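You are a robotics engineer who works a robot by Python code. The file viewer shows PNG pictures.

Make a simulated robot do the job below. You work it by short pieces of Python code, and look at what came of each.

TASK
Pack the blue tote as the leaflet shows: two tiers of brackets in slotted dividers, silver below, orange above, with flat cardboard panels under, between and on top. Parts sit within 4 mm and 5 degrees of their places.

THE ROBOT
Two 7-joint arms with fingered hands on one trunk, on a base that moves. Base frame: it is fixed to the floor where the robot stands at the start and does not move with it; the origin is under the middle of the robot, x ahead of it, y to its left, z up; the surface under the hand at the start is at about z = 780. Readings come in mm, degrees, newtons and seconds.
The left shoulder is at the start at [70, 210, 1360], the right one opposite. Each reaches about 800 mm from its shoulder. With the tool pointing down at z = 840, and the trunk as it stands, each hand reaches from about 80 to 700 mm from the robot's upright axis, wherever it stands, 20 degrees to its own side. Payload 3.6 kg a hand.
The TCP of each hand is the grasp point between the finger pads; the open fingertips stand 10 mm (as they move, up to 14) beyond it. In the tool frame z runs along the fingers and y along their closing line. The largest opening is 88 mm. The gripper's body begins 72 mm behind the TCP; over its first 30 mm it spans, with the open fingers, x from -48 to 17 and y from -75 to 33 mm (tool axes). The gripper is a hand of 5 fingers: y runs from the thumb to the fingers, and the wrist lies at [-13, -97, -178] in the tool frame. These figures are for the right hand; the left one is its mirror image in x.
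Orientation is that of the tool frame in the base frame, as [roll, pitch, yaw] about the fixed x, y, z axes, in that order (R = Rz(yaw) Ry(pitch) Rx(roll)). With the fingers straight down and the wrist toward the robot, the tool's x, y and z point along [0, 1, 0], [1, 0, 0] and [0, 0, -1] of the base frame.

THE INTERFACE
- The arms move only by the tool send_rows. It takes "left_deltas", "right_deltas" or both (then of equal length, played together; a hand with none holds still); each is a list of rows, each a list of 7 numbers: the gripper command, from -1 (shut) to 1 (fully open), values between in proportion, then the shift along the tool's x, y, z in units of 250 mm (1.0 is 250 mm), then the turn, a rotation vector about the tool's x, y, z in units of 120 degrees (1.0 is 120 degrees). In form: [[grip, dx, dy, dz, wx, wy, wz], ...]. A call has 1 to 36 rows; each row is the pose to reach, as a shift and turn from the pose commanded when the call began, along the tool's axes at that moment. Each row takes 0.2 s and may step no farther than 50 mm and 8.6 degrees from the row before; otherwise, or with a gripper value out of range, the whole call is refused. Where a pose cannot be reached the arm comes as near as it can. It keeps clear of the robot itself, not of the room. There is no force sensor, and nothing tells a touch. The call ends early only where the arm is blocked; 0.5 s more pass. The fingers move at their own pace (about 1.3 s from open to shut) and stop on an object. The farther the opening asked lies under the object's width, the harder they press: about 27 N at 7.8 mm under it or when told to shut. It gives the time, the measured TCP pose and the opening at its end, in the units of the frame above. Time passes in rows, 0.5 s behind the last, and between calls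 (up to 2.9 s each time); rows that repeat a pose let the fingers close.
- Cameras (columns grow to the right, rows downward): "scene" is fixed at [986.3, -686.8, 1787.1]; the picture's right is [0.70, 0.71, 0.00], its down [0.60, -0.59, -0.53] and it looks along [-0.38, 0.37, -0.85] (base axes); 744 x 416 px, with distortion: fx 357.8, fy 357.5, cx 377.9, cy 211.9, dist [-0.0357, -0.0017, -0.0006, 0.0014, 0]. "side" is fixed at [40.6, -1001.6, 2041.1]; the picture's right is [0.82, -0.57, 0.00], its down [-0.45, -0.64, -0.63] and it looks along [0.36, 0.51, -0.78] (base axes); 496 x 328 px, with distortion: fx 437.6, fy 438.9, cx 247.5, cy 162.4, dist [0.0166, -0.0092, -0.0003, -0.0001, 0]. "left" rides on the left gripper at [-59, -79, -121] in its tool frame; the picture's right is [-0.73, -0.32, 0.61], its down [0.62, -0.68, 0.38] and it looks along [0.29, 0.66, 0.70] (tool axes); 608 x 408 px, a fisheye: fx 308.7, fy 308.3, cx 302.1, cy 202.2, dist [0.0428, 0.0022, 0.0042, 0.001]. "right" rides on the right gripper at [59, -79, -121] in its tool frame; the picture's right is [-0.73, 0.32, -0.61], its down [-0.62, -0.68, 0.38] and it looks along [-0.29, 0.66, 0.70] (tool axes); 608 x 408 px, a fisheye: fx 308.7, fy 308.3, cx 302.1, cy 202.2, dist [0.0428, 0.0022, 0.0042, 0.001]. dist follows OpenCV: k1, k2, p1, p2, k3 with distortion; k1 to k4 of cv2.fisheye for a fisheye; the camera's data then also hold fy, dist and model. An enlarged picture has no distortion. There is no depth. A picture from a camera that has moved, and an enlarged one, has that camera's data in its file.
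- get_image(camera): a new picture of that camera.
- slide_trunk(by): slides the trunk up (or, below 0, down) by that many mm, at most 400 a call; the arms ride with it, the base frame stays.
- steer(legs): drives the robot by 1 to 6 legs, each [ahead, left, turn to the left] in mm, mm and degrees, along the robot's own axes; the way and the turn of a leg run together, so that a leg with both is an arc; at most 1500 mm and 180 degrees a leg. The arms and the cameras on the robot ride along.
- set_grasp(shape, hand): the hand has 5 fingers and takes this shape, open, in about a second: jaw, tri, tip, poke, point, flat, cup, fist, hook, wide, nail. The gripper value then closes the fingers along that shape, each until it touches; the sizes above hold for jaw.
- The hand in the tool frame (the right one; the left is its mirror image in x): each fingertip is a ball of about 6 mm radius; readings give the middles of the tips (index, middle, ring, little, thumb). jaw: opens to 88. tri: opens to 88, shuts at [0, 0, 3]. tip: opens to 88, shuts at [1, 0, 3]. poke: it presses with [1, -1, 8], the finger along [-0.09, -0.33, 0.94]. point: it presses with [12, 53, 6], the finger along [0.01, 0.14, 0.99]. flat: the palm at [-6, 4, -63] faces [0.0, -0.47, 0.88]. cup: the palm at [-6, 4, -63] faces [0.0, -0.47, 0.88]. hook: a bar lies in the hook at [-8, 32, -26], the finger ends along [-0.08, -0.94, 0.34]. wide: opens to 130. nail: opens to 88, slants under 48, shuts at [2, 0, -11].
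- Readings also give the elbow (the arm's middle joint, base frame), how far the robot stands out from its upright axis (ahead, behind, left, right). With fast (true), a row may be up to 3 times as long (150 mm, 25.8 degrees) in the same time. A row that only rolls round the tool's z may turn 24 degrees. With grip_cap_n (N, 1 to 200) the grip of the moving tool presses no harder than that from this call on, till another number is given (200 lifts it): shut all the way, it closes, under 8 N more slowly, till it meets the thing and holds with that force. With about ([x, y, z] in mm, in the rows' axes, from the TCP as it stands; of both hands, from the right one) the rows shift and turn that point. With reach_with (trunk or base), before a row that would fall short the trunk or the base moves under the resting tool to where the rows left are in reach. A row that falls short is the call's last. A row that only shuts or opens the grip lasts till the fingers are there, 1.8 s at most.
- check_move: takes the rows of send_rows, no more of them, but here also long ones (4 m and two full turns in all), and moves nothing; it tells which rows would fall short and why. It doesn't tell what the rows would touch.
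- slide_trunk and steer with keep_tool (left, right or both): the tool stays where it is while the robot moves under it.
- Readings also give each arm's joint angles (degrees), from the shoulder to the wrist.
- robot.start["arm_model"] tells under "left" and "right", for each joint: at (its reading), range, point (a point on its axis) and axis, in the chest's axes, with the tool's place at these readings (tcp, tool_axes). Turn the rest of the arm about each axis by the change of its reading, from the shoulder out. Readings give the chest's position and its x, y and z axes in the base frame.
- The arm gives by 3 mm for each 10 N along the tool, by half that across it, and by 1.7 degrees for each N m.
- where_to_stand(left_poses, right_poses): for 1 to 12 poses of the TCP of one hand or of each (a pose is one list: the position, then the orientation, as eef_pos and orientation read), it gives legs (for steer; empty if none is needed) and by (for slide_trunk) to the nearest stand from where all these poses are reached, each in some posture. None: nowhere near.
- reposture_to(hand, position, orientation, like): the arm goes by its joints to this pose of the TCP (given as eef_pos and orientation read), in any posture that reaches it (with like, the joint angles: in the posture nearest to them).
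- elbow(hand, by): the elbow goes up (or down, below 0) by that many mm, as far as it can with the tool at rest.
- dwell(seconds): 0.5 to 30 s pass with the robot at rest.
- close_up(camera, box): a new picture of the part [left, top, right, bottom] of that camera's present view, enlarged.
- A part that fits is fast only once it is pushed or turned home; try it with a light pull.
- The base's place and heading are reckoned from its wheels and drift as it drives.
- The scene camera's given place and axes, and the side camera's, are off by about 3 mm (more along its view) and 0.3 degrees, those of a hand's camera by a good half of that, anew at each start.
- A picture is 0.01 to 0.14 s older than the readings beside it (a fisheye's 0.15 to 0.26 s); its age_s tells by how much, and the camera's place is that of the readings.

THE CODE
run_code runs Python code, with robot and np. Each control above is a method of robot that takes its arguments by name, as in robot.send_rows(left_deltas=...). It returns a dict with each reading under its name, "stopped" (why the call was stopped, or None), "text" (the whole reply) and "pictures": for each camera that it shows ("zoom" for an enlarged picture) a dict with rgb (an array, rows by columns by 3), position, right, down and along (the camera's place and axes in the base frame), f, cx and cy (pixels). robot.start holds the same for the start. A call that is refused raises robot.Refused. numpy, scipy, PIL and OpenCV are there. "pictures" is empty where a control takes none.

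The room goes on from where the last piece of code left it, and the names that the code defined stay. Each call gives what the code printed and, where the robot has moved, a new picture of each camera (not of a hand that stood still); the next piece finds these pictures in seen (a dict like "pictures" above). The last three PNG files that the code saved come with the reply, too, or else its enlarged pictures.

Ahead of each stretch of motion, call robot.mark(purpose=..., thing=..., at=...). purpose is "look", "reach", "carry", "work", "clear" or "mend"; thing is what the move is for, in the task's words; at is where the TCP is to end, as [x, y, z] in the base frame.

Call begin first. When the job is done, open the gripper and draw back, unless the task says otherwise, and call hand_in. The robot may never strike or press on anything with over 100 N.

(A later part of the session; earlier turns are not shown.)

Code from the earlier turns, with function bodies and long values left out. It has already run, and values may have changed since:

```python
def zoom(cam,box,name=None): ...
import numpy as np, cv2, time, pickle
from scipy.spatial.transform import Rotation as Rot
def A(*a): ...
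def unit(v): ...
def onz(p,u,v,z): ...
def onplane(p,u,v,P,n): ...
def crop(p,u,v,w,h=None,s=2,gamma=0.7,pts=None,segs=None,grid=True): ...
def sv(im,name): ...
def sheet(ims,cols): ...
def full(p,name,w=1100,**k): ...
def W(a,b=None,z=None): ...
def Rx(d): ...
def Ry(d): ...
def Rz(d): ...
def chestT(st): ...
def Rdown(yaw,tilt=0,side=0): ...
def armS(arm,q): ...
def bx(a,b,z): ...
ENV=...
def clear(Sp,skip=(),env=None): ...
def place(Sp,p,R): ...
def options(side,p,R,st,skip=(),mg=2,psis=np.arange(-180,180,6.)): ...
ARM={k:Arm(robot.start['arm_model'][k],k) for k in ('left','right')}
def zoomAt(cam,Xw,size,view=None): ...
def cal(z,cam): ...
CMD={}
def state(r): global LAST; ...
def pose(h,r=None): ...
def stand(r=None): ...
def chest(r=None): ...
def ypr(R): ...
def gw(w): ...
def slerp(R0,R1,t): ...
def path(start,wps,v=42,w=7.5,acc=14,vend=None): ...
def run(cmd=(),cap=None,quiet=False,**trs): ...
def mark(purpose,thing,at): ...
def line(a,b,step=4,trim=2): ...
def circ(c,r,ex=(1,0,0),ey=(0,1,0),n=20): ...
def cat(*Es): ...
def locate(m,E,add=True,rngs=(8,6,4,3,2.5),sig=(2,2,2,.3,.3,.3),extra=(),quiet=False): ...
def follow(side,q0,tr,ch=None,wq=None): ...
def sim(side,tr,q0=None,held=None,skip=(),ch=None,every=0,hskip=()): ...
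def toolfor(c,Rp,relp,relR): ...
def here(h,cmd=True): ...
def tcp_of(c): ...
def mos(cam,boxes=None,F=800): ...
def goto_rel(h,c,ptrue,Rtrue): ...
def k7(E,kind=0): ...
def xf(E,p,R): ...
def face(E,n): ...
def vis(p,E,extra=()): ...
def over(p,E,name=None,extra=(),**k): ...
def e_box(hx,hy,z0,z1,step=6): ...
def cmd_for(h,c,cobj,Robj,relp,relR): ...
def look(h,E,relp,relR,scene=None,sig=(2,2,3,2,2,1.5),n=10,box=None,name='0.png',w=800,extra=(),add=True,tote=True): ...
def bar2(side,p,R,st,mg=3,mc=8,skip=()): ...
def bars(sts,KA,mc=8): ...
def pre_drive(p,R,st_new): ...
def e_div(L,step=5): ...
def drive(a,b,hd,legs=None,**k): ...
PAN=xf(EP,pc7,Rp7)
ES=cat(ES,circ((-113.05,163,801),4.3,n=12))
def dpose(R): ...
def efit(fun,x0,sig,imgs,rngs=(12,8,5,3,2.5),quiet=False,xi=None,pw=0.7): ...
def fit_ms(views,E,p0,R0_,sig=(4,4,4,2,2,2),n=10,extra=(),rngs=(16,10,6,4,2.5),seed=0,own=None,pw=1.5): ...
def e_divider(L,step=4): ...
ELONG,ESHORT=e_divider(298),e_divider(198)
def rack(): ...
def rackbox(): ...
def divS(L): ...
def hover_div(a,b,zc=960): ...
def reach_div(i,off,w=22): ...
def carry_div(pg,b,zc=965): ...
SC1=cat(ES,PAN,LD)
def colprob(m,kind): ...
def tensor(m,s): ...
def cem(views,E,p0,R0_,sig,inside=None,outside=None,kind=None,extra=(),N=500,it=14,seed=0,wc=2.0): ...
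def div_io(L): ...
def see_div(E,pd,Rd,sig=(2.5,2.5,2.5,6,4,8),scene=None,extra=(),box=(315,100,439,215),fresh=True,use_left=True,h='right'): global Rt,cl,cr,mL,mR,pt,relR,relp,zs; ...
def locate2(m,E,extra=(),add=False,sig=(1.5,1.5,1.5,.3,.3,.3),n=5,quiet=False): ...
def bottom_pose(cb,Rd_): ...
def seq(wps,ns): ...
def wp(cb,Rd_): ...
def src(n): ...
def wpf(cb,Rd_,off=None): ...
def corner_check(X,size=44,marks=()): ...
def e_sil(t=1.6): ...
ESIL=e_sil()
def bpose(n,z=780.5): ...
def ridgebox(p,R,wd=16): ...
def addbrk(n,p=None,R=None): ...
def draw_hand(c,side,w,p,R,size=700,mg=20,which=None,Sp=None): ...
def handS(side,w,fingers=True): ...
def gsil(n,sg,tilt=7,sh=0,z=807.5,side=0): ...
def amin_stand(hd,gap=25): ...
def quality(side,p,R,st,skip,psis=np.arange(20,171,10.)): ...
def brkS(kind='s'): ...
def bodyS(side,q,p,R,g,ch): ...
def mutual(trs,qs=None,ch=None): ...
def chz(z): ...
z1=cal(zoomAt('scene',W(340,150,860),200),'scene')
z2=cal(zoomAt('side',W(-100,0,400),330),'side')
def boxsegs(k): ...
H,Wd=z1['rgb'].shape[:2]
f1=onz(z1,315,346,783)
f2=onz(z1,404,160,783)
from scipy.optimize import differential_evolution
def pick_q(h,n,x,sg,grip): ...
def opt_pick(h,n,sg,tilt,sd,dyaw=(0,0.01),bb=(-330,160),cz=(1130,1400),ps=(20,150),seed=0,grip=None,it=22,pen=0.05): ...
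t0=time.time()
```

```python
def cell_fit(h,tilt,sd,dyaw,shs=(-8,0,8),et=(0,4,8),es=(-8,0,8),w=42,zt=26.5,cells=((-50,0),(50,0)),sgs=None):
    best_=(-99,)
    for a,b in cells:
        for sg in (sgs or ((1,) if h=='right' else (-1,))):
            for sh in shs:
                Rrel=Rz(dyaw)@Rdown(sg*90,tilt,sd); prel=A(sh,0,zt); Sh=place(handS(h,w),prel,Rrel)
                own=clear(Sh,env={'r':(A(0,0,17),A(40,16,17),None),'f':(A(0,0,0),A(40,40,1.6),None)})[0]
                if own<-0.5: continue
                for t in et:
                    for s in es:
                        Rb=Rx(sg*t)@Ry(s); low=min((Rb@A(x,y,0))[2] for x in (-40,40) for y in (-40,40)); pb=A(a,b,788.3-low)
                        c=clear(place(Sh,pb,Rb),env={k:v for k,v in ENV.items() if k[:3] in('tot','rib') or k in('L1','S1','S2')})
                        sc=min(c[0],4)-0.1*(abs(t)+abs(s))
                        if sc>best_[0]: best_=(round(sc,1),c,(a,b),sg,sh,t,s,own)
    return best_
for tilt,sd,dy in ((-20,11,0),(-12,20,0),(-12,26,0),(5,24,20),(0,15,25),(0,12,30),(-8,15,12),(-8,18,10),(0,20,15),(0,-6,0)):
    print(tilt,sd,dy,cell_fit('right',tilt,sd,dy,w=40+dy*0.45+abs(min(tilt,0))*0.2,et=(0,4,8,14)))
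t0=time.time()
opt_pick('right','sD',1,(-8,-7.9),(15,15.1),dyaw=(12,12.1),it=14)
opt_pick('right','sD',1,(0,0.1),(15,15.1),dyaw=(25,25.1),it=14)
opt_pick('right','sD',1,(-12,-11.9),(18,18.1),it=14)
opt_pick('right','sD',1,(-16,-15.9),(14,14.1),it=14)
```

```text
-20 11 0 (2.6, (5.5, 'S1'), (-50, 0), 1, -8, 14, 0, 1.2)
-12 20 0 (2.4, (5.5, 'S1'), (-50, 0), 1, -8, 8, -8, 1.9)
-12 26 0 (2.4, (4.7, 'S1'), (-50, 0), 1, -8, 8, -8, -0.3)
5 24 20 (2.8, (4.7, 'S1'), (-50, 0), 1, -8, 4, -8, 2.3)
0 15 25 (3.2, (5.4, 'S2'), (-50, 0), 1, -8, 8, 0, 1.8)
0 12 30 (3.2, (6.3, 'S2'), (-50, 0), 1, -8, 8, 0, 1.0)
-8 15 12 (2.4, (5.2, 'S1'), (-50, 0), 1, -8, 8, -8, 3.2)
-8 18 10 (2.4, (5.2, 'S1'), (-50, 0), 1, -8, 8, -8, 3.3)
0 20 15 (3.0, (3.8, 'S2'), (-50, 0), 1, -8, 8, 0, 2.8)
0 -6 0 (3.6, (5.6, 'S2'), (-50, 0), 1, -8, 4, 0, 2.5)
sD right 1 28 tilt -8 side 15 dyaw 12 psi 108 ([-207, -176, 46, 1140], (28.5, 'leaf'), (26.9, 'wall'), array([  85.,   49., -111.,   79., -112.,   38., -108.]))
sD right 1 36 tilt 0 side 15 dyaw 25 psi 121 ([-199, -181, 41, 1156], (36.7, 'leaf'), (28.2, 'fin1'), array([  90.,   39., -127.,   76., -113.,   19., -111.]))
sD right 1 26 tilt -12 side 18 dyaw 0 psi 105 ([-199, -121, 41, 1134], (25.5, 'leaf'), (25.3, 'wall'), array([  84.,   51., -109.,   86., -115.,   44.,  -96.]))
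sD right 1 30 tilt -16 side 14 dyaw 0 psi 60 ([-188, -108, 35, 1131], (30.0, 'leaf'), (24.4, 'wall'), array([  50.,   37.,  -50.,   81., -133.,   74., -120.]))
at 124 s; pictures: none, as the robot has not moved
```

```python
def ride(p,R,st_new,st_old=None):
    s=st_old or stand(); M=Rz(st_new[2]-s[2]); return A(st_new[0],st_new[1],st_new[3])+M@(np.asarray(p,float)-A(s[0],s[1],s[3])),M@R
def to_pick(start,pg,Rg,via=(),w=50,hov=45):
    return path(start,list(via)+[dict(p=pg+A(0,0,hov+25),R=Rg,g=gw(w),r=35),dict(p=pg+A(0,0,hov-15),r=8),dict(p=pg,v=14)])
def to_cell(start,pc,Rc,via=(),zend=None,zt=950):
    p0,R0,g=start
    return path(start,[dict(p=p0+A(0,0,45),v=20,r=20)]+list(via)+[dict(p=A(pc[0],pc[1],zt),R=Rc,r=30),dict(p=A(pc[0],pc[1],zend or pc[2]),v=22)])
SK=lambda n:(n,n+'f','table','floor','leafbase')
CELLSK=('floor','L1','S1','S2','toteL','toteR','toteN','toteF','rib1','rib2','rib3','rib4','ribL','ribR')
def trial(st):
    print('--- stand',st); ch=chestT(st); p0,R0=CMD['right']
    trU=path((p0,R0,gw(16)),[dict(p=p0+A(0,0,45),v=20,r=15),dict(p=A(10,-20,955),R=Rdown(100,4),g=gw(40))]); qR=follow('right',A(*LAST['right_joint angles']),trU)[-1][0]
    sR=(*ride(*trU[-1][:2],st),gw(40)); sL=(*ride(*CMD['left'],st),gw(48)); print(sR[0].round(0),sL[0].round(0))
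    pA,RA=gsil('sA',1,4,sh=-2); pB,RB=gsil('sB',-1,7,sh=-5); pC,RC=gsil('sC',1,7,sh=2)
    t1=to_pick(sR,pA,RA,via=[dict(p=A(-70,200,950),R=RA,r=60)]); qR1=sim('right',t1,qR,skip=SK('sA'),ch=ch)
    t2=to_pick(sL,pB,RB,via=[dict(p=A(30,330,950),R=slerp(sL[1],RB,0.8),r=60)]); qL1=sim('left',t2,skip=SK('sB'),ch=ch); mutual({'left':t2,'right':t1},{'right':qR},ch)
    t3=to_cell((pA,RA,-1),A(-52,100.5,815),Rdown(90,7),via=[dict(p=pA+A(0,0,150),r=50)]); qR2=sim('right',t3,qR1,skip=SK('sA'),ch=ch)
    t4=to_cell((pB,RB,gw(32)),A(45,-100.5,815),Rdown(-90,7),via=[dict(p=pB+A(0,-60,150),r=70)]); qL2=sim('left',t4,qL1,skip=SK('sB'),ch=ch)
    t5=to_pick((*t4[-1][:2],gw(40)),pC,RC,via=[dict(p=A(45,-100,950),r=30),dict(p=A(30,250,950),R=Rdown(0,5),r=100)]); qL3=sim('left',t5,qL2,skip=SK('sC')+CELLSK+('sB','sBf'),ch=ch)
    t6=to_cell((pC,RC,gw(32)),A(-52,-100.5,815),Rdown(-90,7),via=[dict(p=pC+A(20,-80,130),R=Rdown(65,5),r=60),dict(p=A(0,200,955),R=Rdown(-10,5),r=100)]); qL4=sim('left',t6,qL3,skip=SK('sC')+CELLSK,ch=ch)
for st in ((-300,0,0,1393),(-300,-30,0,1393),(-310,20,5,1393),(-320,0,0,1340)): trial(st)
```

```text
--- stand (-300, 0, 0, 1393)
[  79. -170.  954.] [135.  84. 989.]
right 17 rows arm (17.3, 'toteL')@16 self (-1.4, 'chest')@16 hand (13.1, 'toteL')@16 held - short 0.1 psi [61, 54, 42, 30, 20, 12, 7, 7, 7] end [ 13. -21. -69.  42.  43. -35. -57.]
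left 14 rows arm (54.9, 'fence')@7 self (194.2, 'chest')@0 hand (37.5, 'oCf')@13 held - short 0.0 psi [121, 127, 113, 118, 127, 134, 135] end [  33.   54.  -96.   46.  160.  -58. -145.]
arms apart 84 @16 [173, 168, 164, 162, 156, 143, 104, 87, 84]
right 15 rows arm (31.5, 'toteL')@0 self (4.8, 'chest')@0 hand (14.9, 'L1')@14 held - short 0.1 psi [7, 8, 8, 12, 18, 19, 19, 20] end [  6.  12. -63.  81.  46. -39. -51.]
left 22 rows arm (24.6, 'rib1')@21 self (99.6, 'chest')@21 hand (5.1, 'toteR')@19 held - short 0.1 psi [135, 129, 118, 110, 98, 85, 90, 84] end [  46.    8. -111.   64.   99.  -12.  -53.]
left 32 rows arm (67.2, 'fence')@27 self (106.3, 'chest')@0 hand (46.2, 'legL')@31 held - short 0.0 psi [90, 76, 73, 94, 111, 119, 114] end [ -8.  58. -49.  83.   4. -69. 142.]
left 33 rows arm (59.5, 'fence')@5 self (107.7, 'chest')@21 hand (60.5, 'legL')@0 held - short 0.1 psi [115, 120, 109, 87, 62, 61, 66] end [  37.   14. -108.   81.   34.  -16.    3.]
--- stand (-300, -30, 0, 1393)
[  79. -200.  954.] [135.  54. 989.]
right 17 rows arm (10.6, 'toteL')@16 self (-14.6, 'chest')@16 hand (13.1, 'toteL')@16 held - short 20.3 psi [61, 53, 41, 28, 19, 12, 7, 38, 35] end [ 22. -23. -93.  31.  63. -27. -49.]
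left 14 rows arm (61.0, 'fence')@10 self (194.5, 'chest')@0 hand (37.5, 'oCf')@13 held - short 0.1 psi [121, 128, 131, 133, 142, 155, 160] end [  42.   48. -126.   34.    8.   65.   23.]
arms apart 84 @16 [173, 170, 167, 166, 160, 149, 107, 88, 84]
right 15 rows arm (21.3, 'toteL')@0 self (-11.0, 'chest')@0 hand (14.9, 'L1')@14 held - short 20.2 psi [54, 50, 50, 51, 55, 55, 57, 59] end [  33.   10. -103.   77.   39.  -19.   -7.]
left 22 rows arm (29.5, 'rib1')@21 self (112.4, 'chest')@21 hand (5.1, 'toteR')@19 held - short 0.1 psi [160, 147, 134, 129, 122, 118, 111, 104] end [  55.    8. -127.   68.  -15.    4.   73.]
left 32 rows arm (88.0, 'fence')@26 self (117.4, 'chest')@0 hand (46.2, 'legL')@31 held - short 0.0 psi [106, 115, 113, 125, 138, 144, 154] end [  40.   62. -120.   79.   21.  -58.  168.]
left 33 rows arm (81.1, 'fence')@5 self (108.4, 'chest')@21 hand (60.5, 'legL')@0 held - short 0.1 psi [153, 139, 136, 124, 106, 105, 99] end [  51.   11. -130.   84.  -19.  -13.   73.]
--- stand (-310, 20, 5, 1393)
[  83. -116.  954.] [116. 141. 989.]
right 16 rows arm (17.9, 'toteL')@15 self (24.2, 'chest')@15 hand (13.1, 'toteL')@15 held - short 0.1 psi [61, 54, 42, 30, 19, 12, 9, 9] end [ 12. -12. -67.  53.  41. -37. -52.]
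left 12 rows arm (44.0, 'fence')@5 self (193.9, 'chest')@0 hand (37.5, 'oCf')@11 held - short 0.1 psi [122, 131, 127, 131, 138, 141] end [  46.   46. -117.   46.   -9.   55.   34.]
arms apart 84 @15 [173, 174, 175, 172, 167, 126, 94, 85]
right 15 rows arm (32.0, 'toteL')@0 self (28.7, 'chest')@0 hand (14.9, 'L1')@14 held - short 0.1 psi [9, 9, 10, 14, 23, 23, 24, 25] end [  4.  18. -59.  85.  47. -37. -50.]
left 22 rows arm (27.0, 'rib1')@21 self (71.6, 'chest')@21 hand (5.1, 'toteR')@19 held - short 0.1 psi [140, 134, 126, 123, 122, 121, 112, 100] end [  52.   -6. -128.   52.  -26.   11.   87.]
left 32 rows arm (49.0, 'fence')@27 self (79.0, 'chest')@0 hand (46.2, 'legL')@31 held - short 0.0 psi [104, 123, 120, 123, 129, 135, 144] end [  49.   53. -128.   83.   25.  -66.  169.]
left 33 rows arm (46.1, 'fence')@4 self (82.8, 'chest')@32 hand (60.5, 'legL')@0 held - short 3.6 psi [143, 135, 98, 84, 72, 82, 86] end [  47.    1. -125.   73.   24.   -9.   29.]
--- stand (-320, 0, 0, 1340)
[  59. -170.  901.] [115.  84. 936.]
right 17 rows arm (18.8, 'toteL')@16 self (12.2, 'chest')@16 hand (-6.2, 'toteR')@1 held - short 0.1 psi [61, 54, 43, 32, 23, 17, 13, 12, 12] end [ 15. -15. -71.  59.  38. -46. -45.]
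left 13 rows arm (49.2, 'fence')@7 self (194.5, 'chest')@0 hand (26.1, 'toteF')@0 held - short 0.0 psi [121, 130, 107, 114, 123, 128, 129] end [  38.   63.  -94.   61.  153.  -55. -136.]
arms apart 84 @16 [174, 177, 180, 182, 175, 149, 106, 87, 84]
right 15 rows arm (32.9, 'toteL')@0 self (15.1, 'chest')@0 hand (14.9, 'L1')@14 held - short 0.1 psi [12, 12, 13, 16, 21, 22, 22, 22] end [  8.  14. -61.  92.  43. -47. -44.]
left 22 rows arm (26.7, 'toteF')@21 self (118.2, 'chest')@21 hand (5.1, 'toteR')@19 held - short 0.0 psi [128, 122, 110, 101, 91, 81, 82, 83] end [  51.   13. -107.   75.   81.  -18.  -34.]
left 32 rows arm (51.3, 'fence')@27 self (121.1, 'chest')@10 hand (46.2, 'legL')@31 held - short 0.1 psi [84, 77, 77, 95, 112, 121, 121] end [  5.  69. -64.  95.  13. -74. 147.]
left 33 rows arm (49.8, 'fence')@4 self (79.7, 'chest')@21 hand (60.5, 'legL')@0 held - short 0.1 psi [121, 122, 115, 100, 83, 87, 88] end [  53.   13. -121.   92.   19.  -18.   35.]
at 124 s; pictures: none, as the robot has not moved
```

```python
p0,R0=CMD['right']; pA,RA=gsil('sA',1,5,sh=-2,z=808); OFF=A(1,1.5,-1); pAc=pA-OFF
trR=path((p0,R0,gw(16)),[dict(p=p0+A(0,0,45),v=20,r=15),dict(p=A(5,-25,945),r=60,R=slerp(R0,RA,0.3)),dict(p=A(-80,250,945),r=55,R=RA,g=gw(50)),dict(p=pAc+A(0,0,35),r=12),dict(p=pAc,v=14)])
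qR=sim('right',trR,skip=SK('sA')+('S2','L1'),every=2); mutual({'left':[here('left')],'right':trR})
t3=to_cell((pAc,RA,gw(32)),A(-52,100.5,830),Rdown(90,7),via=[dict(p=pAc+A(0,-5,140),r=40)],zt=945); qR2=sim('right',t3,qR,skip=SK('sA'),held=place(brkS(),RA.T@(bpose('sA')[0]-pA),RA.T@bpose('sA')[1]),hskip=SK('sA')); mutual({'left':[here('left')],'right':t3},{'right':qR})
```

```text
right 17 rows arm (16.4, 'toteL')@16 self (58.1, 'chest')@16 hand (10.2, 'toteL')@16 held - short 0.0 psi [62, 64, 62, 49, 37, 27, 22, 21, 20] end [ 16.  -0. -57.  60.  53. -42. -63.]
    0 [ 21. -51. 825.] ((37.0, 'toteR'), (168.3, 'chest'), (19.8, 'ribR'), (999, '')) [  5.  37. -35.  80.  79. -45. -87.]
    2 [ 19. -47. 867.] ((80.1, 'toteR'), (180.9, 'chest'), (38.3, 'rib2'), (999, '')) [  4.  42. -35.  90.  76. -47. -77.]
    4 [  3. -16. 934.] ((147.7, 'ribR'), (189.9, 'chest'), (88.2, 'rib2'), (999, '')) [  5.  45. -35. 105.  71. -54. -63.]
    6 [-21.  59. 945.] ((175.1, 'toteR'), (167.5, 'chest'), (71.7, 'rib3'), (999, '')) [  9.  37. -41. 108.  61. -59. -52.]
    8 [-45. 136. 945.] ((157.7, 'toteN'), (136.8, 'chest'), (35.3, 'toteL'), (999, '')) [ 13.  26. -47. 105.  53. -62. -46.]
    10 [-69. 214. 944.] ((145.6, 'toteN'), (101.8, 'chest'), (38.1, 'toteL'), (999, '')) [ 16.  14. -52.  98.  47. -63. -42.]
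    12 [-87. 257. 886.] ((95.3, 'toteL'), (76.8, 'chest'), (49.9, 'toteL'), (999, '')) [ 15.   6. -56.  82.  46. -55. -48.]
    14 [-93. 262. 833.] ((40.4, 'toteL'), (65.1, 'chest'), (24.7, 'toteL'), (999, '')) [ 15.   2. -57.  68.  50. -46. -57.]
    16 [-93. 262. 809.] ((16.4, 'toteL'), (58.1, 'chest'), (10.2, 'toteL'), (999, '')) [ 16.  -0. -57.  60.  53. -42. -63.]
arms apart 28 @11 [245, 228, 182, 112, 56, 31, 37, 48, 52]
right 14 rows arm (30.1, 'toteL')@0 self (62.4, 'chest')@0 hand (5.1, 'toteL')@11 held (3.5, 'ribL')@8 short 0.0 psi [20, 21, 23, 31, 41, 41, 41] end [  6.  25. -46.  85.  63. -43. -63.]
arms apart 34 @4 [49, 47, 44, 38, 34, 43, 56, 73, 93, 98, 102, 109, 118, 124]
at 124 s; pictures: none, as the robot has not moved
```

```python
p0,R0=CMD['right']; pA,RA=gsil('sA',1,4,sh=-2,z=808); pAc=pA-OFF
mark('clear','short divider',A(5,-25,945))
r=run(cmd=('right',),right=[(p0,R0,gw(16))],quiet=True)
trR=path(here('right',True),[dict(p=p0+A(0,0,45),v=20,r=15),dict(p=A(5,-25,945),r=60,R=slerp(R0,RA,0.3)),dict(p=A(-82,252,945),r=55,R=RA,g=gw(50)),dict(p=pAc+A(0,0,35),r=12),dict(p=pAc,v=14)])
mark('reach','silver bracket',pAc)
r=run(cmd=('right',),right=trR)
mR=mos('right'); mL=mos('left'); cr=cal(mR,'right'); cl=locate(mL,SC1,add=False,quiet=True)
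p,R=bpose('sA'); sv(sheet([over(c,xf(ESIL,p,R),w=800,mg=90,extra=[ridgebox(p,R)]) for c in (cr,cl)],2),'0.png')
sv(over(cl,xf(ESHORT,A(0,-50,836.3),Rz(90)),w=900,mg=70),'1.png')
```

```text
t 130.4 stopped None stand [-393.5   80.6   10.2 1392. ]
  right [-92.8 262.4 807.4] [100.5   4.   -0. ] w 48.2 q [ 16.  -0. -57.  61.  51. -43. -60.] psi 21
   err [-0.1  0.6 -1.6] [ 0.    0.   -0.04]
at 130 s; pictures: scene, right, side, 0.png, 1.png
```

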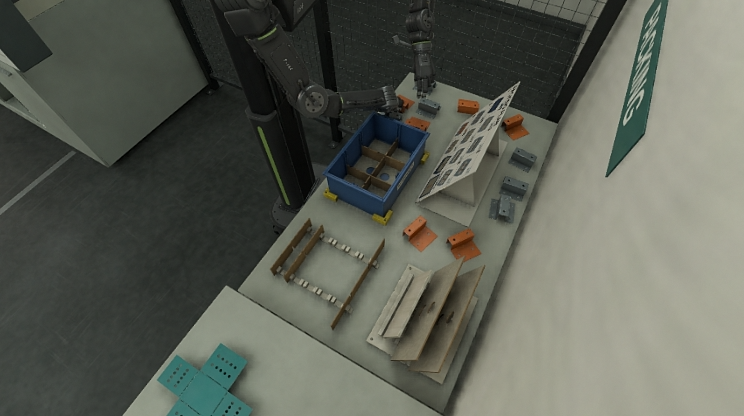

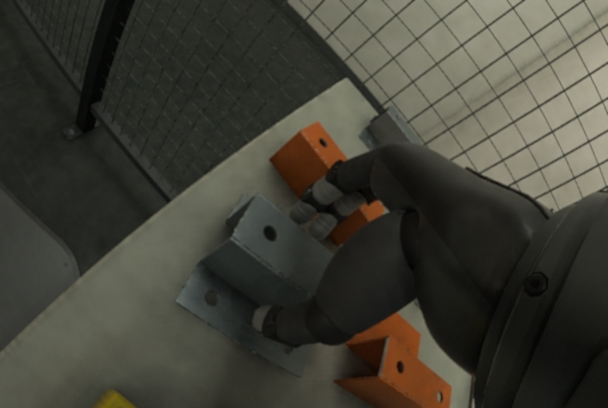

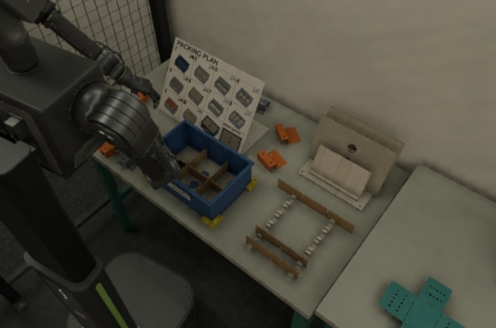

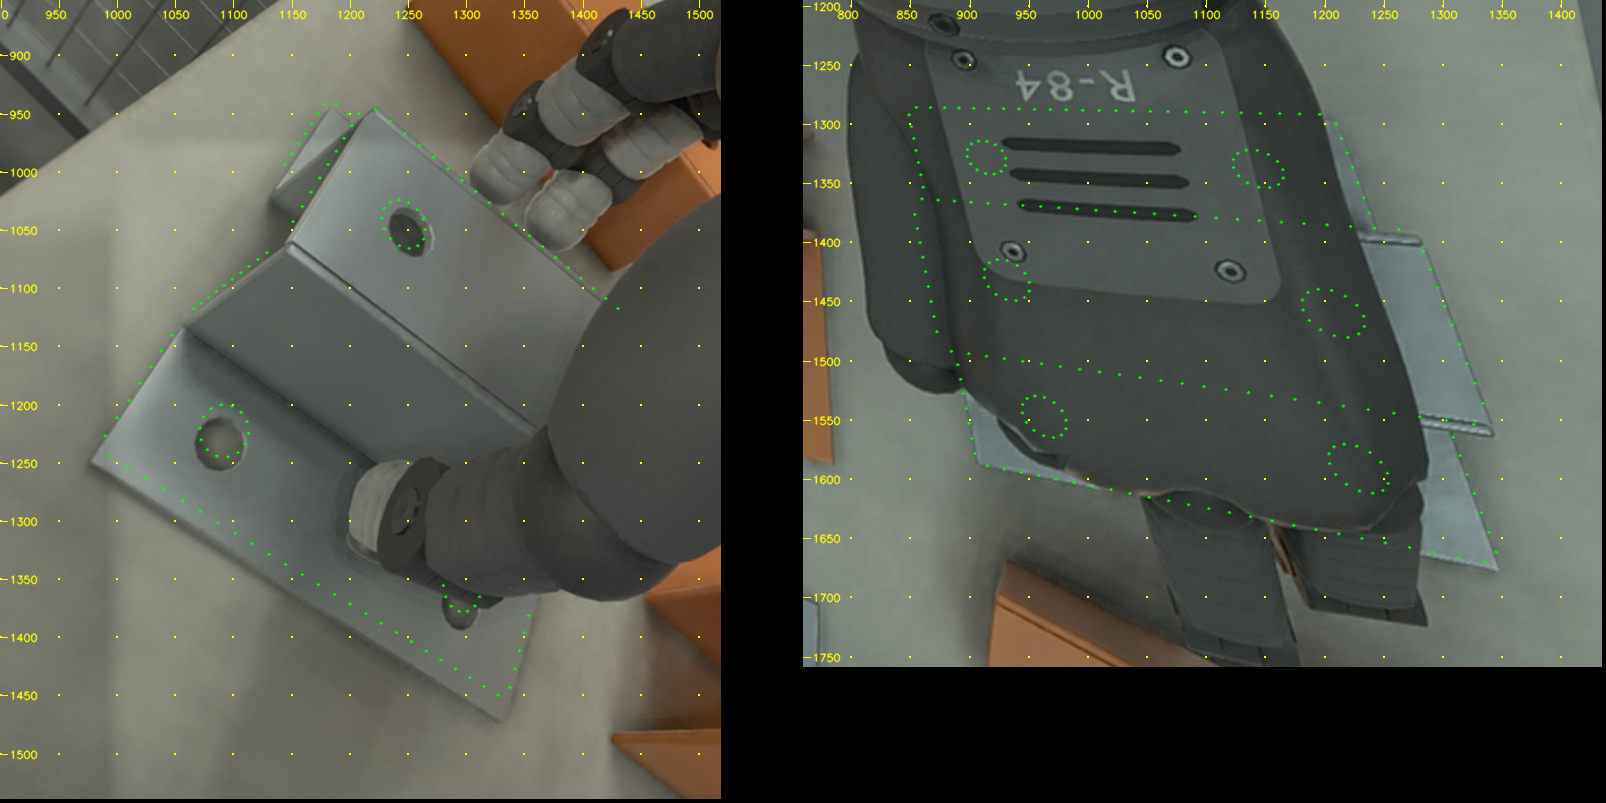

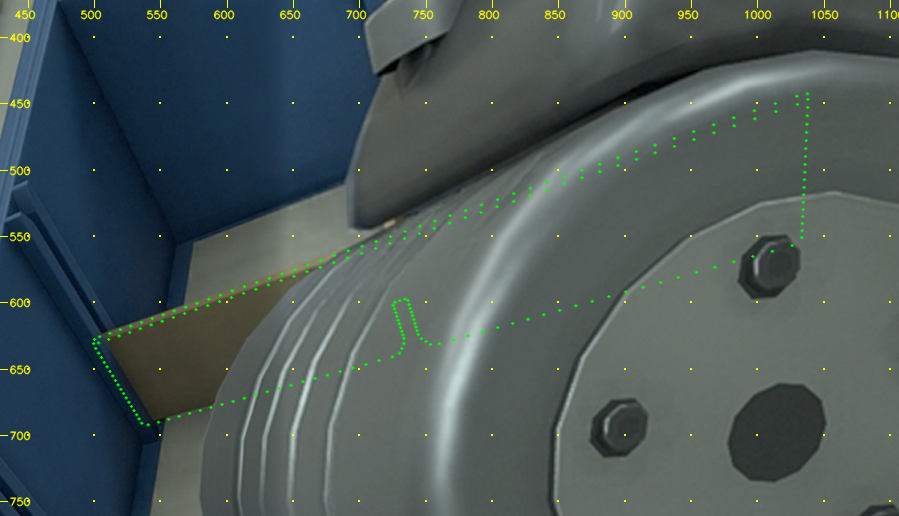

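```python
def own_fit(h,E,p0,R0,wd=16,sig=(2,2,2,1.5,1.5,1.5),m=None,n=6,extra=()):
    m=m or mos(h); c=cal(m,h); p,R=fit_ms([(c,m)],E,p0,R0,sig=sig,n=n,extra=[ridgebox(p0,R0,wd-1)]+list(extra),rngs=(14,9,6,4,2.5),pw=1); pt,Rt=tcp_of(c)
    return m,c,p,R,Rt.T@(p-pt),Rt.T@R
def bang(R): return A(np.degrees(np.arctan2(R[1,0],R[0,0])),np.degrees(np.arcsin(R[2,1])),np.degrees(np.arcsin(R[2,0])))
mR,cr,p,R,relp,relR=own_fit('right',ESIL,*bpose('sA'),m=mR)
print(p.round(1),bang(R).round(1),'TCP in bracket',(-relR.T@relp).round(1),ypr(relR.T).round(1))
zs=cal(zoom('scene',[345,135,407,190]),'scene'); H,Wd=zs['rgb'].shape[:2]
sv(sheet([over(cr,xf(ESIL,p,R),w=700,mg=60,extra=[ridgebox(p,R)]),crop(zs,Wd/2,H/2,Wd,H,s=900/Wd,segs=[(A(-99,b,836.3),A(99,b,836.3)) for b in (-48.5,51.5)])],2),'0.png')
```

```text
scores [84, 84, 83, 53, 45, 34] fit [ 0.62 -3.4   1.66 -1.28 -0.23 -1.17] sd [0.06 0.08 0.13 0.28 0.1  0.07] n [114] inl 0.77 med 0.40
[-88.5 260.5 782.2] [ 9.3 -1.3  0.2] TCP in bracket [-3.8  1.4 26.9] [91.1  5.3  0.2]
at 130 s; pictures: 0.png
```

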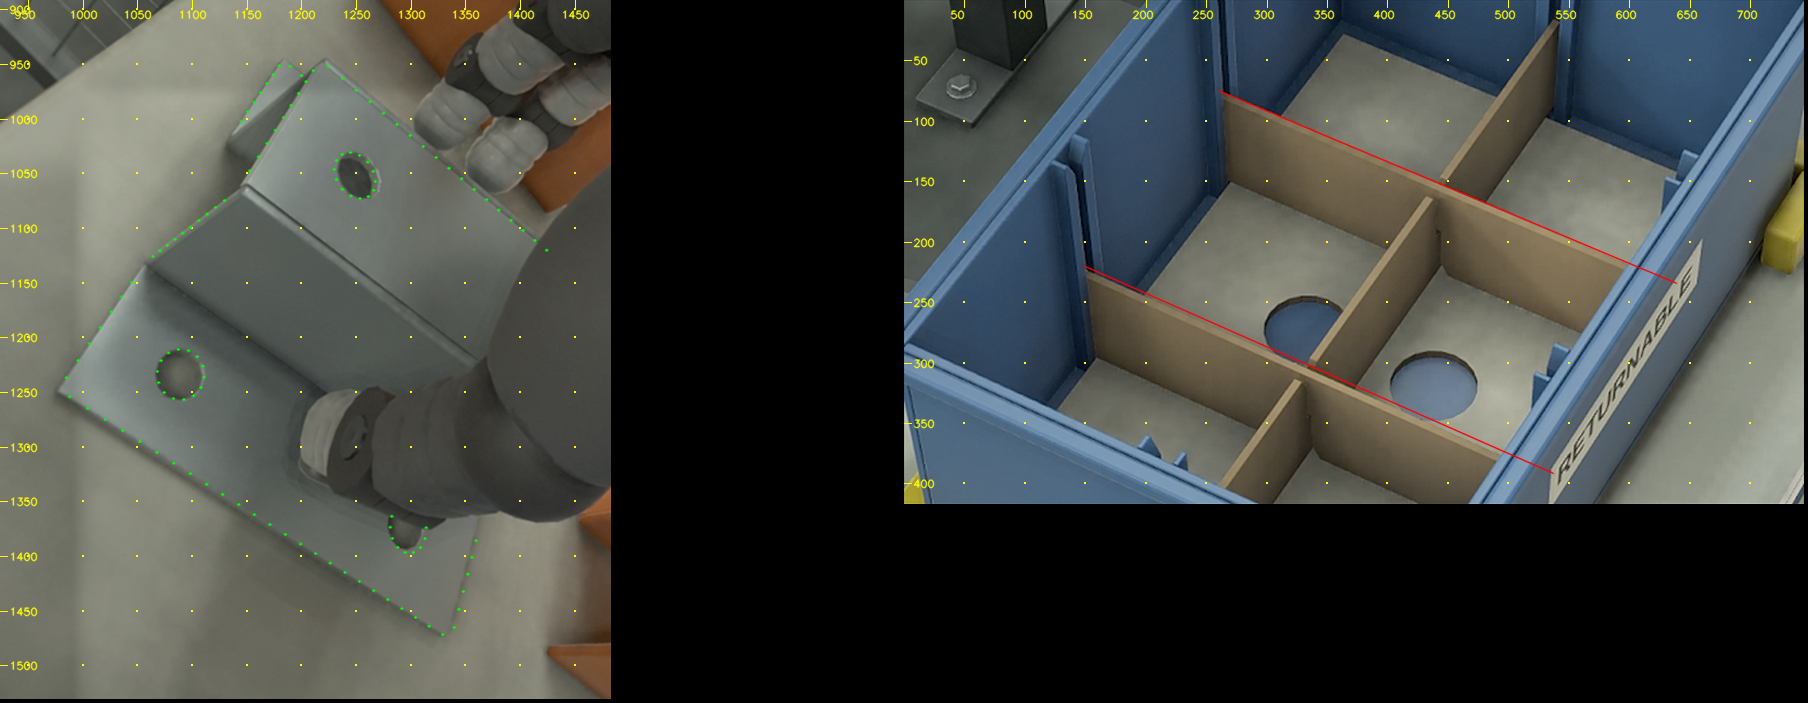

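```python
p0,R0=CMD['right']
r=run(cmd=('right',),right=[(p0,R0,-1)],cap=10)
mR,cr,p,R,relp,relR=own_fit('right',ESIL,p,R)
print(p.round(1),bang(R).round(1),'TCP in bracket',(-relR.T@relp).round(1),ypr(relR.T).round(1),LAST['right_fingertips'])
sv(over(cr,xf(ESIL,p,R),w=700,mg=60,extra=[ridgebox(p,R)]),'0.png')
```

```text
t 132.0 stopped None stand [-393.5   80.6   10.2 1392. ]
  right [-92.7 262.3 807.2] [100.4   4.   -0. ] w 28.3 q [ 16.  -0. -57.  61.  51. -43. -60.] psi 21
   err [-0.1  0.5 -1.8] [ 0.    0.   -0.14]
scores [84, 82, 80, 77, 76, 30] fit [ 0.14  0.83 -1.23  1.04  0.07  0.33] sd [0.07 0.08 0.15 0.21 0.1  0.07] n [112] inl 0.81 med 0.37
[-88.5 261.3 780.9] [ 9.7 -0.2  0.2] TCP in bracket [-4.   1.1 28.1] [90.8  4.2  0.2] [[6.3, 19.2, 2.5], [-6.9, 19.6, 2.9], [-20.5, -6.4, -49.0], [-30.4, -6.8, -53.7], [0.2, -19.6, 1.9]]
at 132 s; pictures: scene, right, side, 0.png
```

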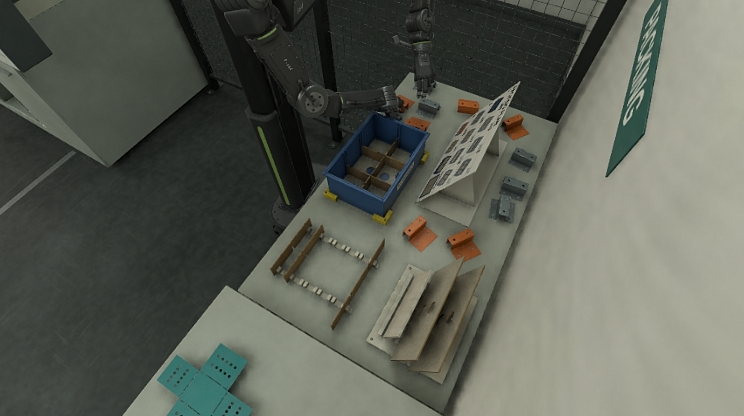

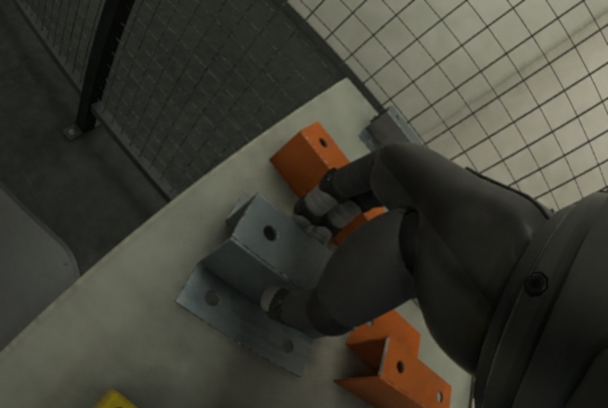

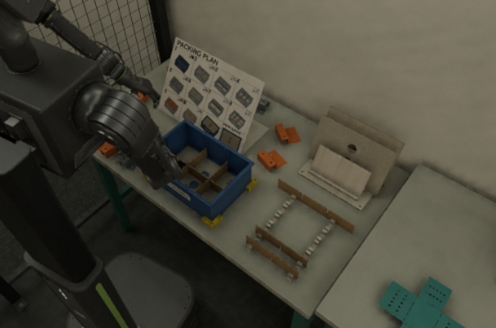

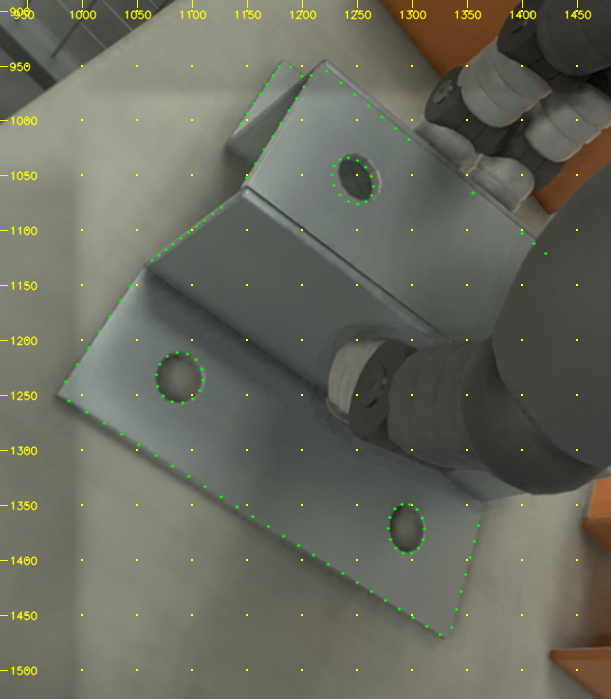

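```python
for k in ('sA','sAf'): ENV.pop(k)
HELD=place(brkS(),relp,relR)
ph,Rh=toolfor(A(-48,96,849),Rx(1.5),relp,relR); ph=ph-OFF
p0,R0=CMD['right']
t3=path(here('right'),[dict(p=p0+A(0,0,30),v=16,r=12),dict(p=p0+A(0,-5,142),r=45),dict(p=A(ph[0],ph[1],950),R=Rh,r=32),dict(p=ph,v=24)])
sim('right',t3,held=HELD,hskip=('table',)); mutual({'left':[here('left')],'right':t3})
mark('carry','silver bracket',A(-54,101,816))
r=run(cmd=('right',),right=t3)
mR=mos('right'); mL=mos('left'); cl=locate(mL,SC1,add=False,quiet=True); cr=cal(mR,'right')
pt,Rt=tcp_of(cr); p,R=pt+Rt@relp,Rt@relR
sv(sheet([over(c,cat(xf(ESIL,p,R),SC1),w=900,mg=10,extra=[ridgebox(p,R)]) for c in (cr,cl)],2),'0.png')
```

```text
right 12 rows arm (31.2, 'toteL')@0 self (62.8, 'chest')@0 hand (19.2, 'toteL')@0 held (5.0, 'rib3')@9 short 0.1 psi [21, 21, 23, 31, 42, 42] end [  5.  29. -45.  98.  58. -50. -53.]
arms apart 34 @4 [47, 45, 43, 39, 34, 41, 55, 72, 94, 101, 104, 107]
t 135.1 stopped None stand [-393.5   80.6   10.2 1392.9]
  right [-53.8  93.3 876.6] [90.5  5.7  0.1] w 27.8 q [  8.  32. -49.  98.  59. -46. -50.] psi 48
   err [-0.8 -1.6 -1.5] [-0.04 -0.04 -0.28]
at 135 s; pictures: scene, right, side, 0.png
```

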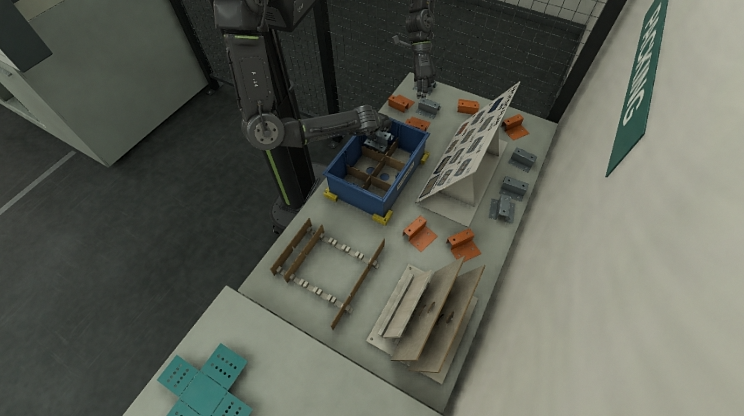

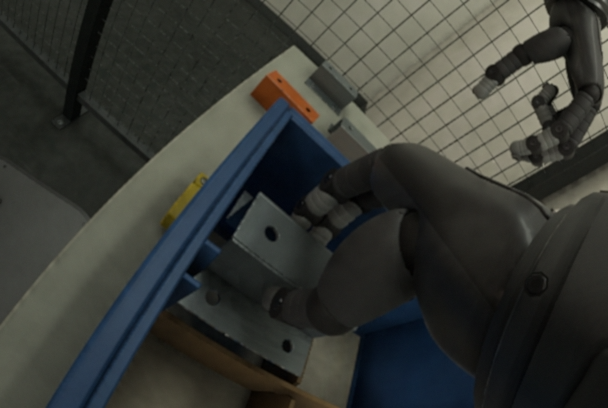

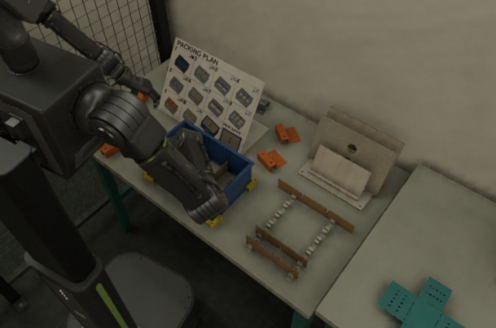

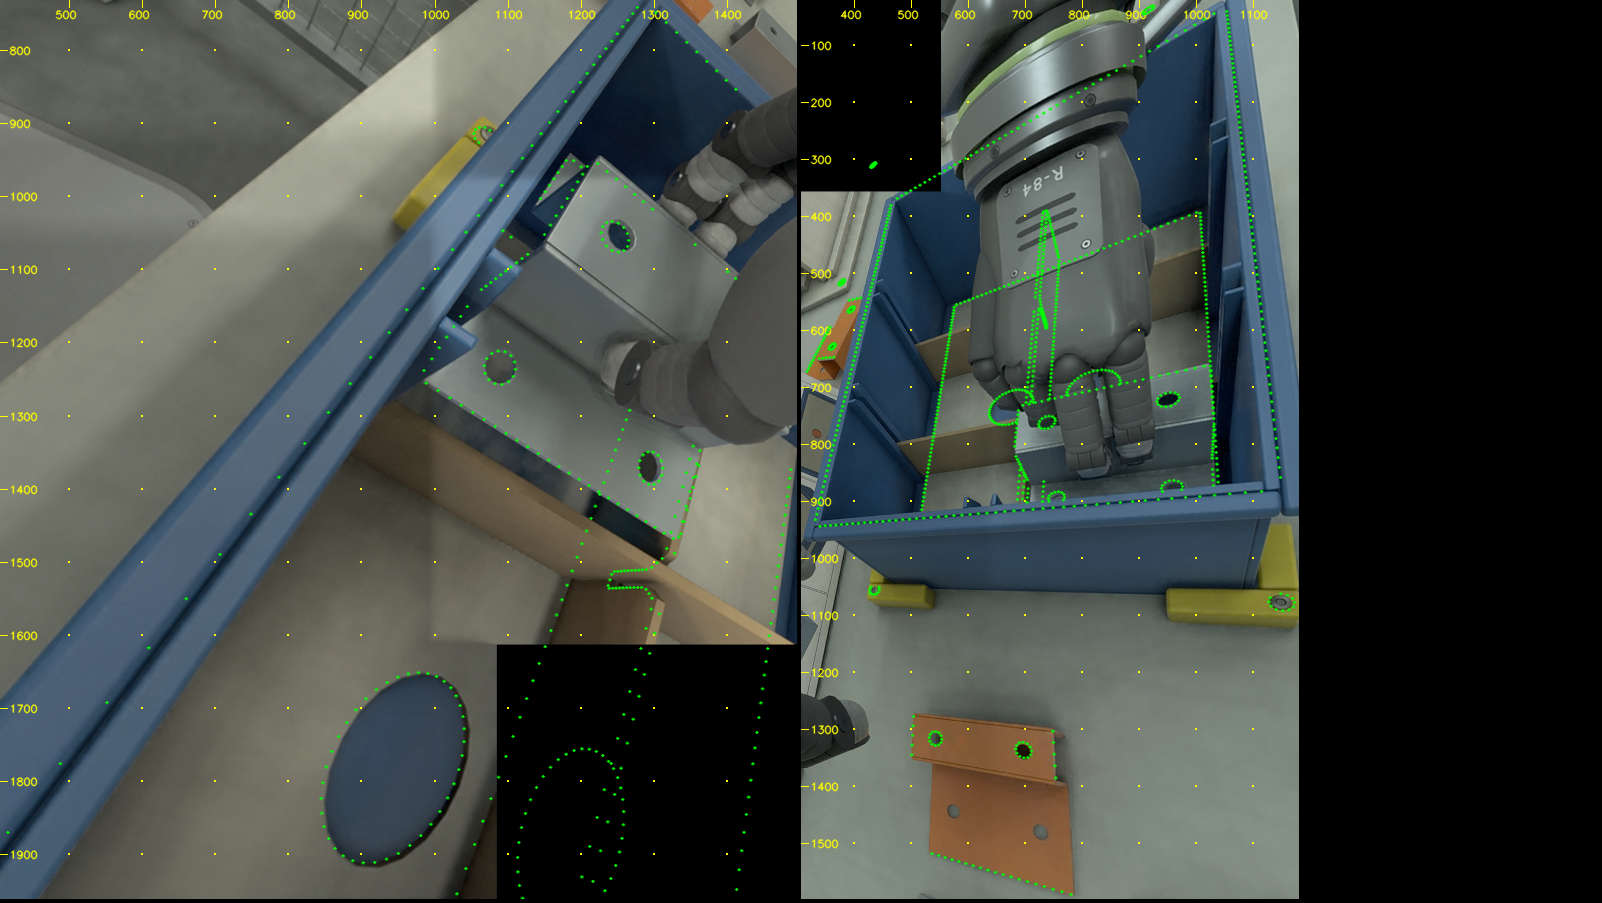

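```python
def div_tops(z):
    o=[]
    for s in (-1.5,1.5):
        for b in (-50,50): o.append(line((-93,b+s,z),(93,b+s,z)))
        for b0,b1 in ((-143,-56),(-44,44),(56,143)): o.append(line((-0.5+s,b0,z),(-0.5+s,b1,z)))
    return cat(*o)
DIVB=lambda:[ENV[k] for k in ('L1','S1','S2','L2','S3','S4') if k in ENV]+[ENV[k] for k in ENV if k.startswith('rib')]
SC2=cat(ES,PAN,div_tops(836.3))
def e_sil(t=1.6,H=34,wd=15.5,hy=28,hx=25):
    o=[]
    for s in (-1,1):
        o+=[line((s*40,-14,H),(s*40,14,H),step=2.5), circ((s*hx,0,H),4,n=14)]
        o+=[line((-40,s*40,t),(40,s*40,t),step=3)]
        for e in (-1,1):
            o+=[line((e*40,s*18,t),(e*40,s*40,t),step=2.5), circ((e*hx,s*hy,t),4,n=14), face(line((e*40,s*wd,3),(e*40,s*wd,31),n_ if 0 else 2.5),(0,s,0))]
        o+=[face(line((-40,s*(wd-0.3),H-0.3),(40,s*(wd-0.3),H-0.3),step=3),(0,-s,0))]
    return cat(*o)
def brkbox(p,R): return [(p+R@A(0,0,17),A(41,17,18),R),(p+R@A(0,0,1),A(41,41,2),R)]
def other_hand_mask(c,E,h):
    pt,Rt=pose(h); Sp=np.vstack([place(handS(h,LAST[h+'_width']),pt,Rt),place(armS(ARM[h],A(*LAST[h+'_joint angles'])),*chest())]); o=c['position']
    d=E[:,:3]-o; L=np.linalg.norm(d,axis=1); d=d/L[:,None]; t=np.clip(d@(Sp[:,:3]-o).T,0,L[:,None])
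    return (np.linalg.norm(o+t[...,None]*d[:,None,:]-Sp[None,:,:3],axis=2)-Sp[None,:,3]).min(1)>1
_vis0=vis
def vis(p,E,extra=()):
    ok=_vis0(p,E,extra)
    if p.get('fresh',True) and MASKARMS:
        for h in ('left','right'):
            if p.get('cam')!=h: ok=ok&other_hand_mask(p,k7(E),h)
    return ok
MASKARMS=True
ex=DIVB()+brkbox(p,R)
cr=locate2(mR,SC2,extra=ex); cl=locate2(mL,SC2,extra=ex); zs=cal(zoom('scene',[345,115,417,185]),'scene')
pt,Rt=tcp_of(cr); p,R=pt+Rt@relp,Rt@relR; print('true-cmd',(pt-CMD['right'][0]).round(1),p.round(1),bang(R).round(1))
vs=[(cr,mR),(cl,mL),(zs,zs)]; ex2=DIVB()+[ridgebox(p,R,14)]
E0=e_sil(); ms=[vis(c,xf(E0,p,R),ex2) for c,m in vs]
pr=lambda x:(p+R@x[:3],R@Rot.from_rotvec(np.radians(x[3:6])).as_matrix())
x=efit(lambda x:[(c,xf(e_sil(1.6,34+x[6],15.5+x[7],28+x[8],25+x[9])[k],*pr(x))) for (c,m),k in zip(vs,ms)],np.zeros(10),(2,2,2,1.5,1.5,1.5,1.5,1,1,1),[m for c,m in vs],(8,6,4,3,2.5))
E1=e_sil(1.6,34+x[6],15.5+x[7],28+x[8],25+x[9]); p1,R1=pr(x); print(p1.round(1),bang(R1).round(1))
sv(sheet([over(c,xf(E1,p1,R1),w=620,mg=50,extra=ex2) for c,m in vs],3),'0.png')
```

```text
cam [-2.81  1.82  1.11  0.21  0.22 -0.06] score 140 of 172
cam [-0.63  1.21  0.29 -0.08 -0.07 -0.17] score 355 of 491
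true-cmd [-0.4 -0.5 -2.7] [-49.4  94.2 847.3] [0.1 1.8 0.1]
fit [-0.4  -0.6   0.22 -0.25  1.25  0.37  2.02 -0.63 -0.69  0.04] sd [0.04 0.06 0.11 0.18 0.09 0.06 0.16 0.11 0.08 0.06] n [103, 73, 111] inl 0.75 med 0.53
[-49.8  93.6 847.5] [ 0.5  1.5 -1.1]
at 135 s; pictures: 0.png
```

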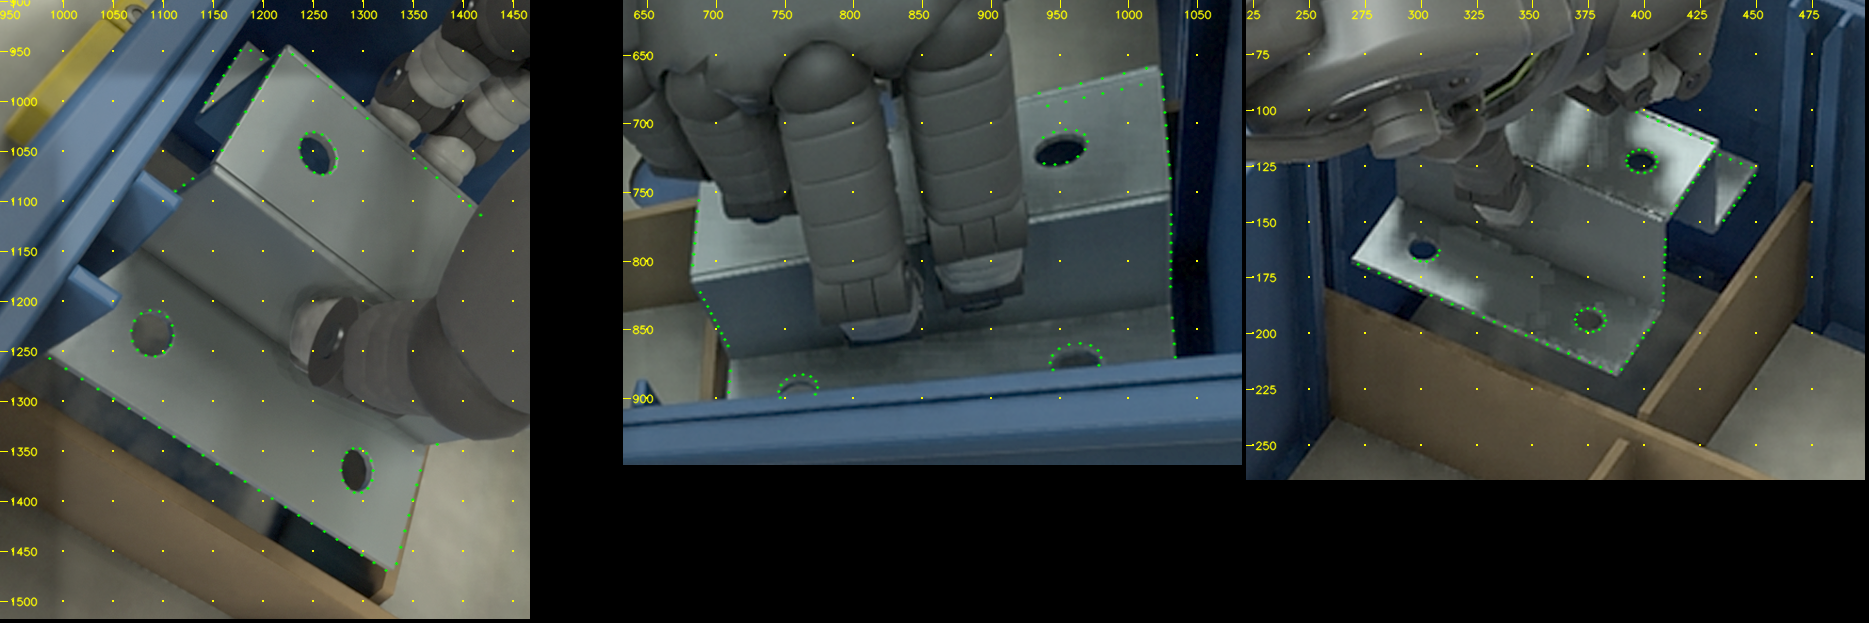

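```python
ESIL=e_sil(1.6,35.7,15.0,27.4,25)
p,R=p1,R1; relp,relR=Rt.T@(p-pt),Rt.T@R
def wpb(h,c,pb,Rb): return cmd_for(h,c,pb,Rb,relp,relR)
w1=wpb('right',cr,A(-50.3,100,835),Rx(1.2)); w2=wpb('right',cr,A(-50.3,100.2,788.3),Rx(1.0))
tr=path(here('right'),[dict(p=w1[0],R=w1[1],r=5,v=12),dict(p=w2[0],R=w2[1],v=16)],acc=8)
print(len(tr),w2[0].round(1),ypr(w2[1]).round(1))
r=run(cmd=('right',),right=tr)
def see_brk(h,E,p,R,scene,others=('scene',),box=None,wd=14,sig=(2,2,2,1.5,1.5,1.5),held=True,ex=()):
    global cown,mown,relp,relR,pt,Rt
    exs=DIVB()+brkbox(p,R)+list(ex); mown=mos(h); cown=locate2(mown,scene,extra=exs); pt,Rt=tcp_of(cown); vs=[(cown,mown)]
    if held: p,R=pt+Rt@relp,Rt@relR
    for o in others:
        if o in('scene','side'): z=cal(zoomAt(o,W(p+A(0,0,20)),84 if o=='scene' else 70),o); vs.append((z,z))
        else: m=mos(o); vs.append((locate2(m,scene,extra=exs),m))
    ex2=DIVB()+[ridgebox(p,R,wd)]+list(ex); p,R=fit_ms(vs,E,p,R,sig=sig,n=5,extra=ex2,rngs=(10,6,4,2.5),pw=1)
    if held: relp,relR=Rt.T@(p-pt),Rt.T@R
    print('true-cmd',(pt-CMD[h][0]).round(1),'bracket',p.round(1),bang(R).round(1),'TCP in it',(-relR.T@relp).round(1),ypr(relR.T).round(1))
    sv(sheet([over(c,xf(E,p,R),w=600,mg=90,extra=ex2,gamma=0.55) for c,m in vs],3),'0.png'); return p,R
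p,R=see_brk('right',ESIL,A(-50.3,100.2,788.3),np.eye(3),SC2)
```

```text
6 [-54.  101.8 818.9] [90.5  5.2 -1. ]
t 136.8 stopped None stand [-393.5   80.6   10.2 1392.9]
  right [-53.8 100.3 818.4] [90.4  5.3 -1. ] w 26.5 q [  8.  26. -52.  84.  62. -39. -59.] psi 45
   err [ 0.3 -1.5 -0.5] [ 0.09 -0.03 -0.11]
cam [-0.24 -0.26  0.84  0.05  0.08 -0.21] score 93 of 105
scores [39, 38, 38, 31, 7] fit [-0.53  0.7   1.16  2.65  0.3  -0.54] sd [0.31 0.35 0.47 0.24 0.53 0.59] n [21, 39] inl 0.63 med 0.36
true-cmd [ 0.1  0.9 -0.3] bracket [-50.3 102.1 791.9] [-0.5  3.4 -0.3] TCP in it [-3.8  2.1 26.5] [91.1  1.8 -1.4]
at 137 s; pictures: scene, right, side, 0.png
```

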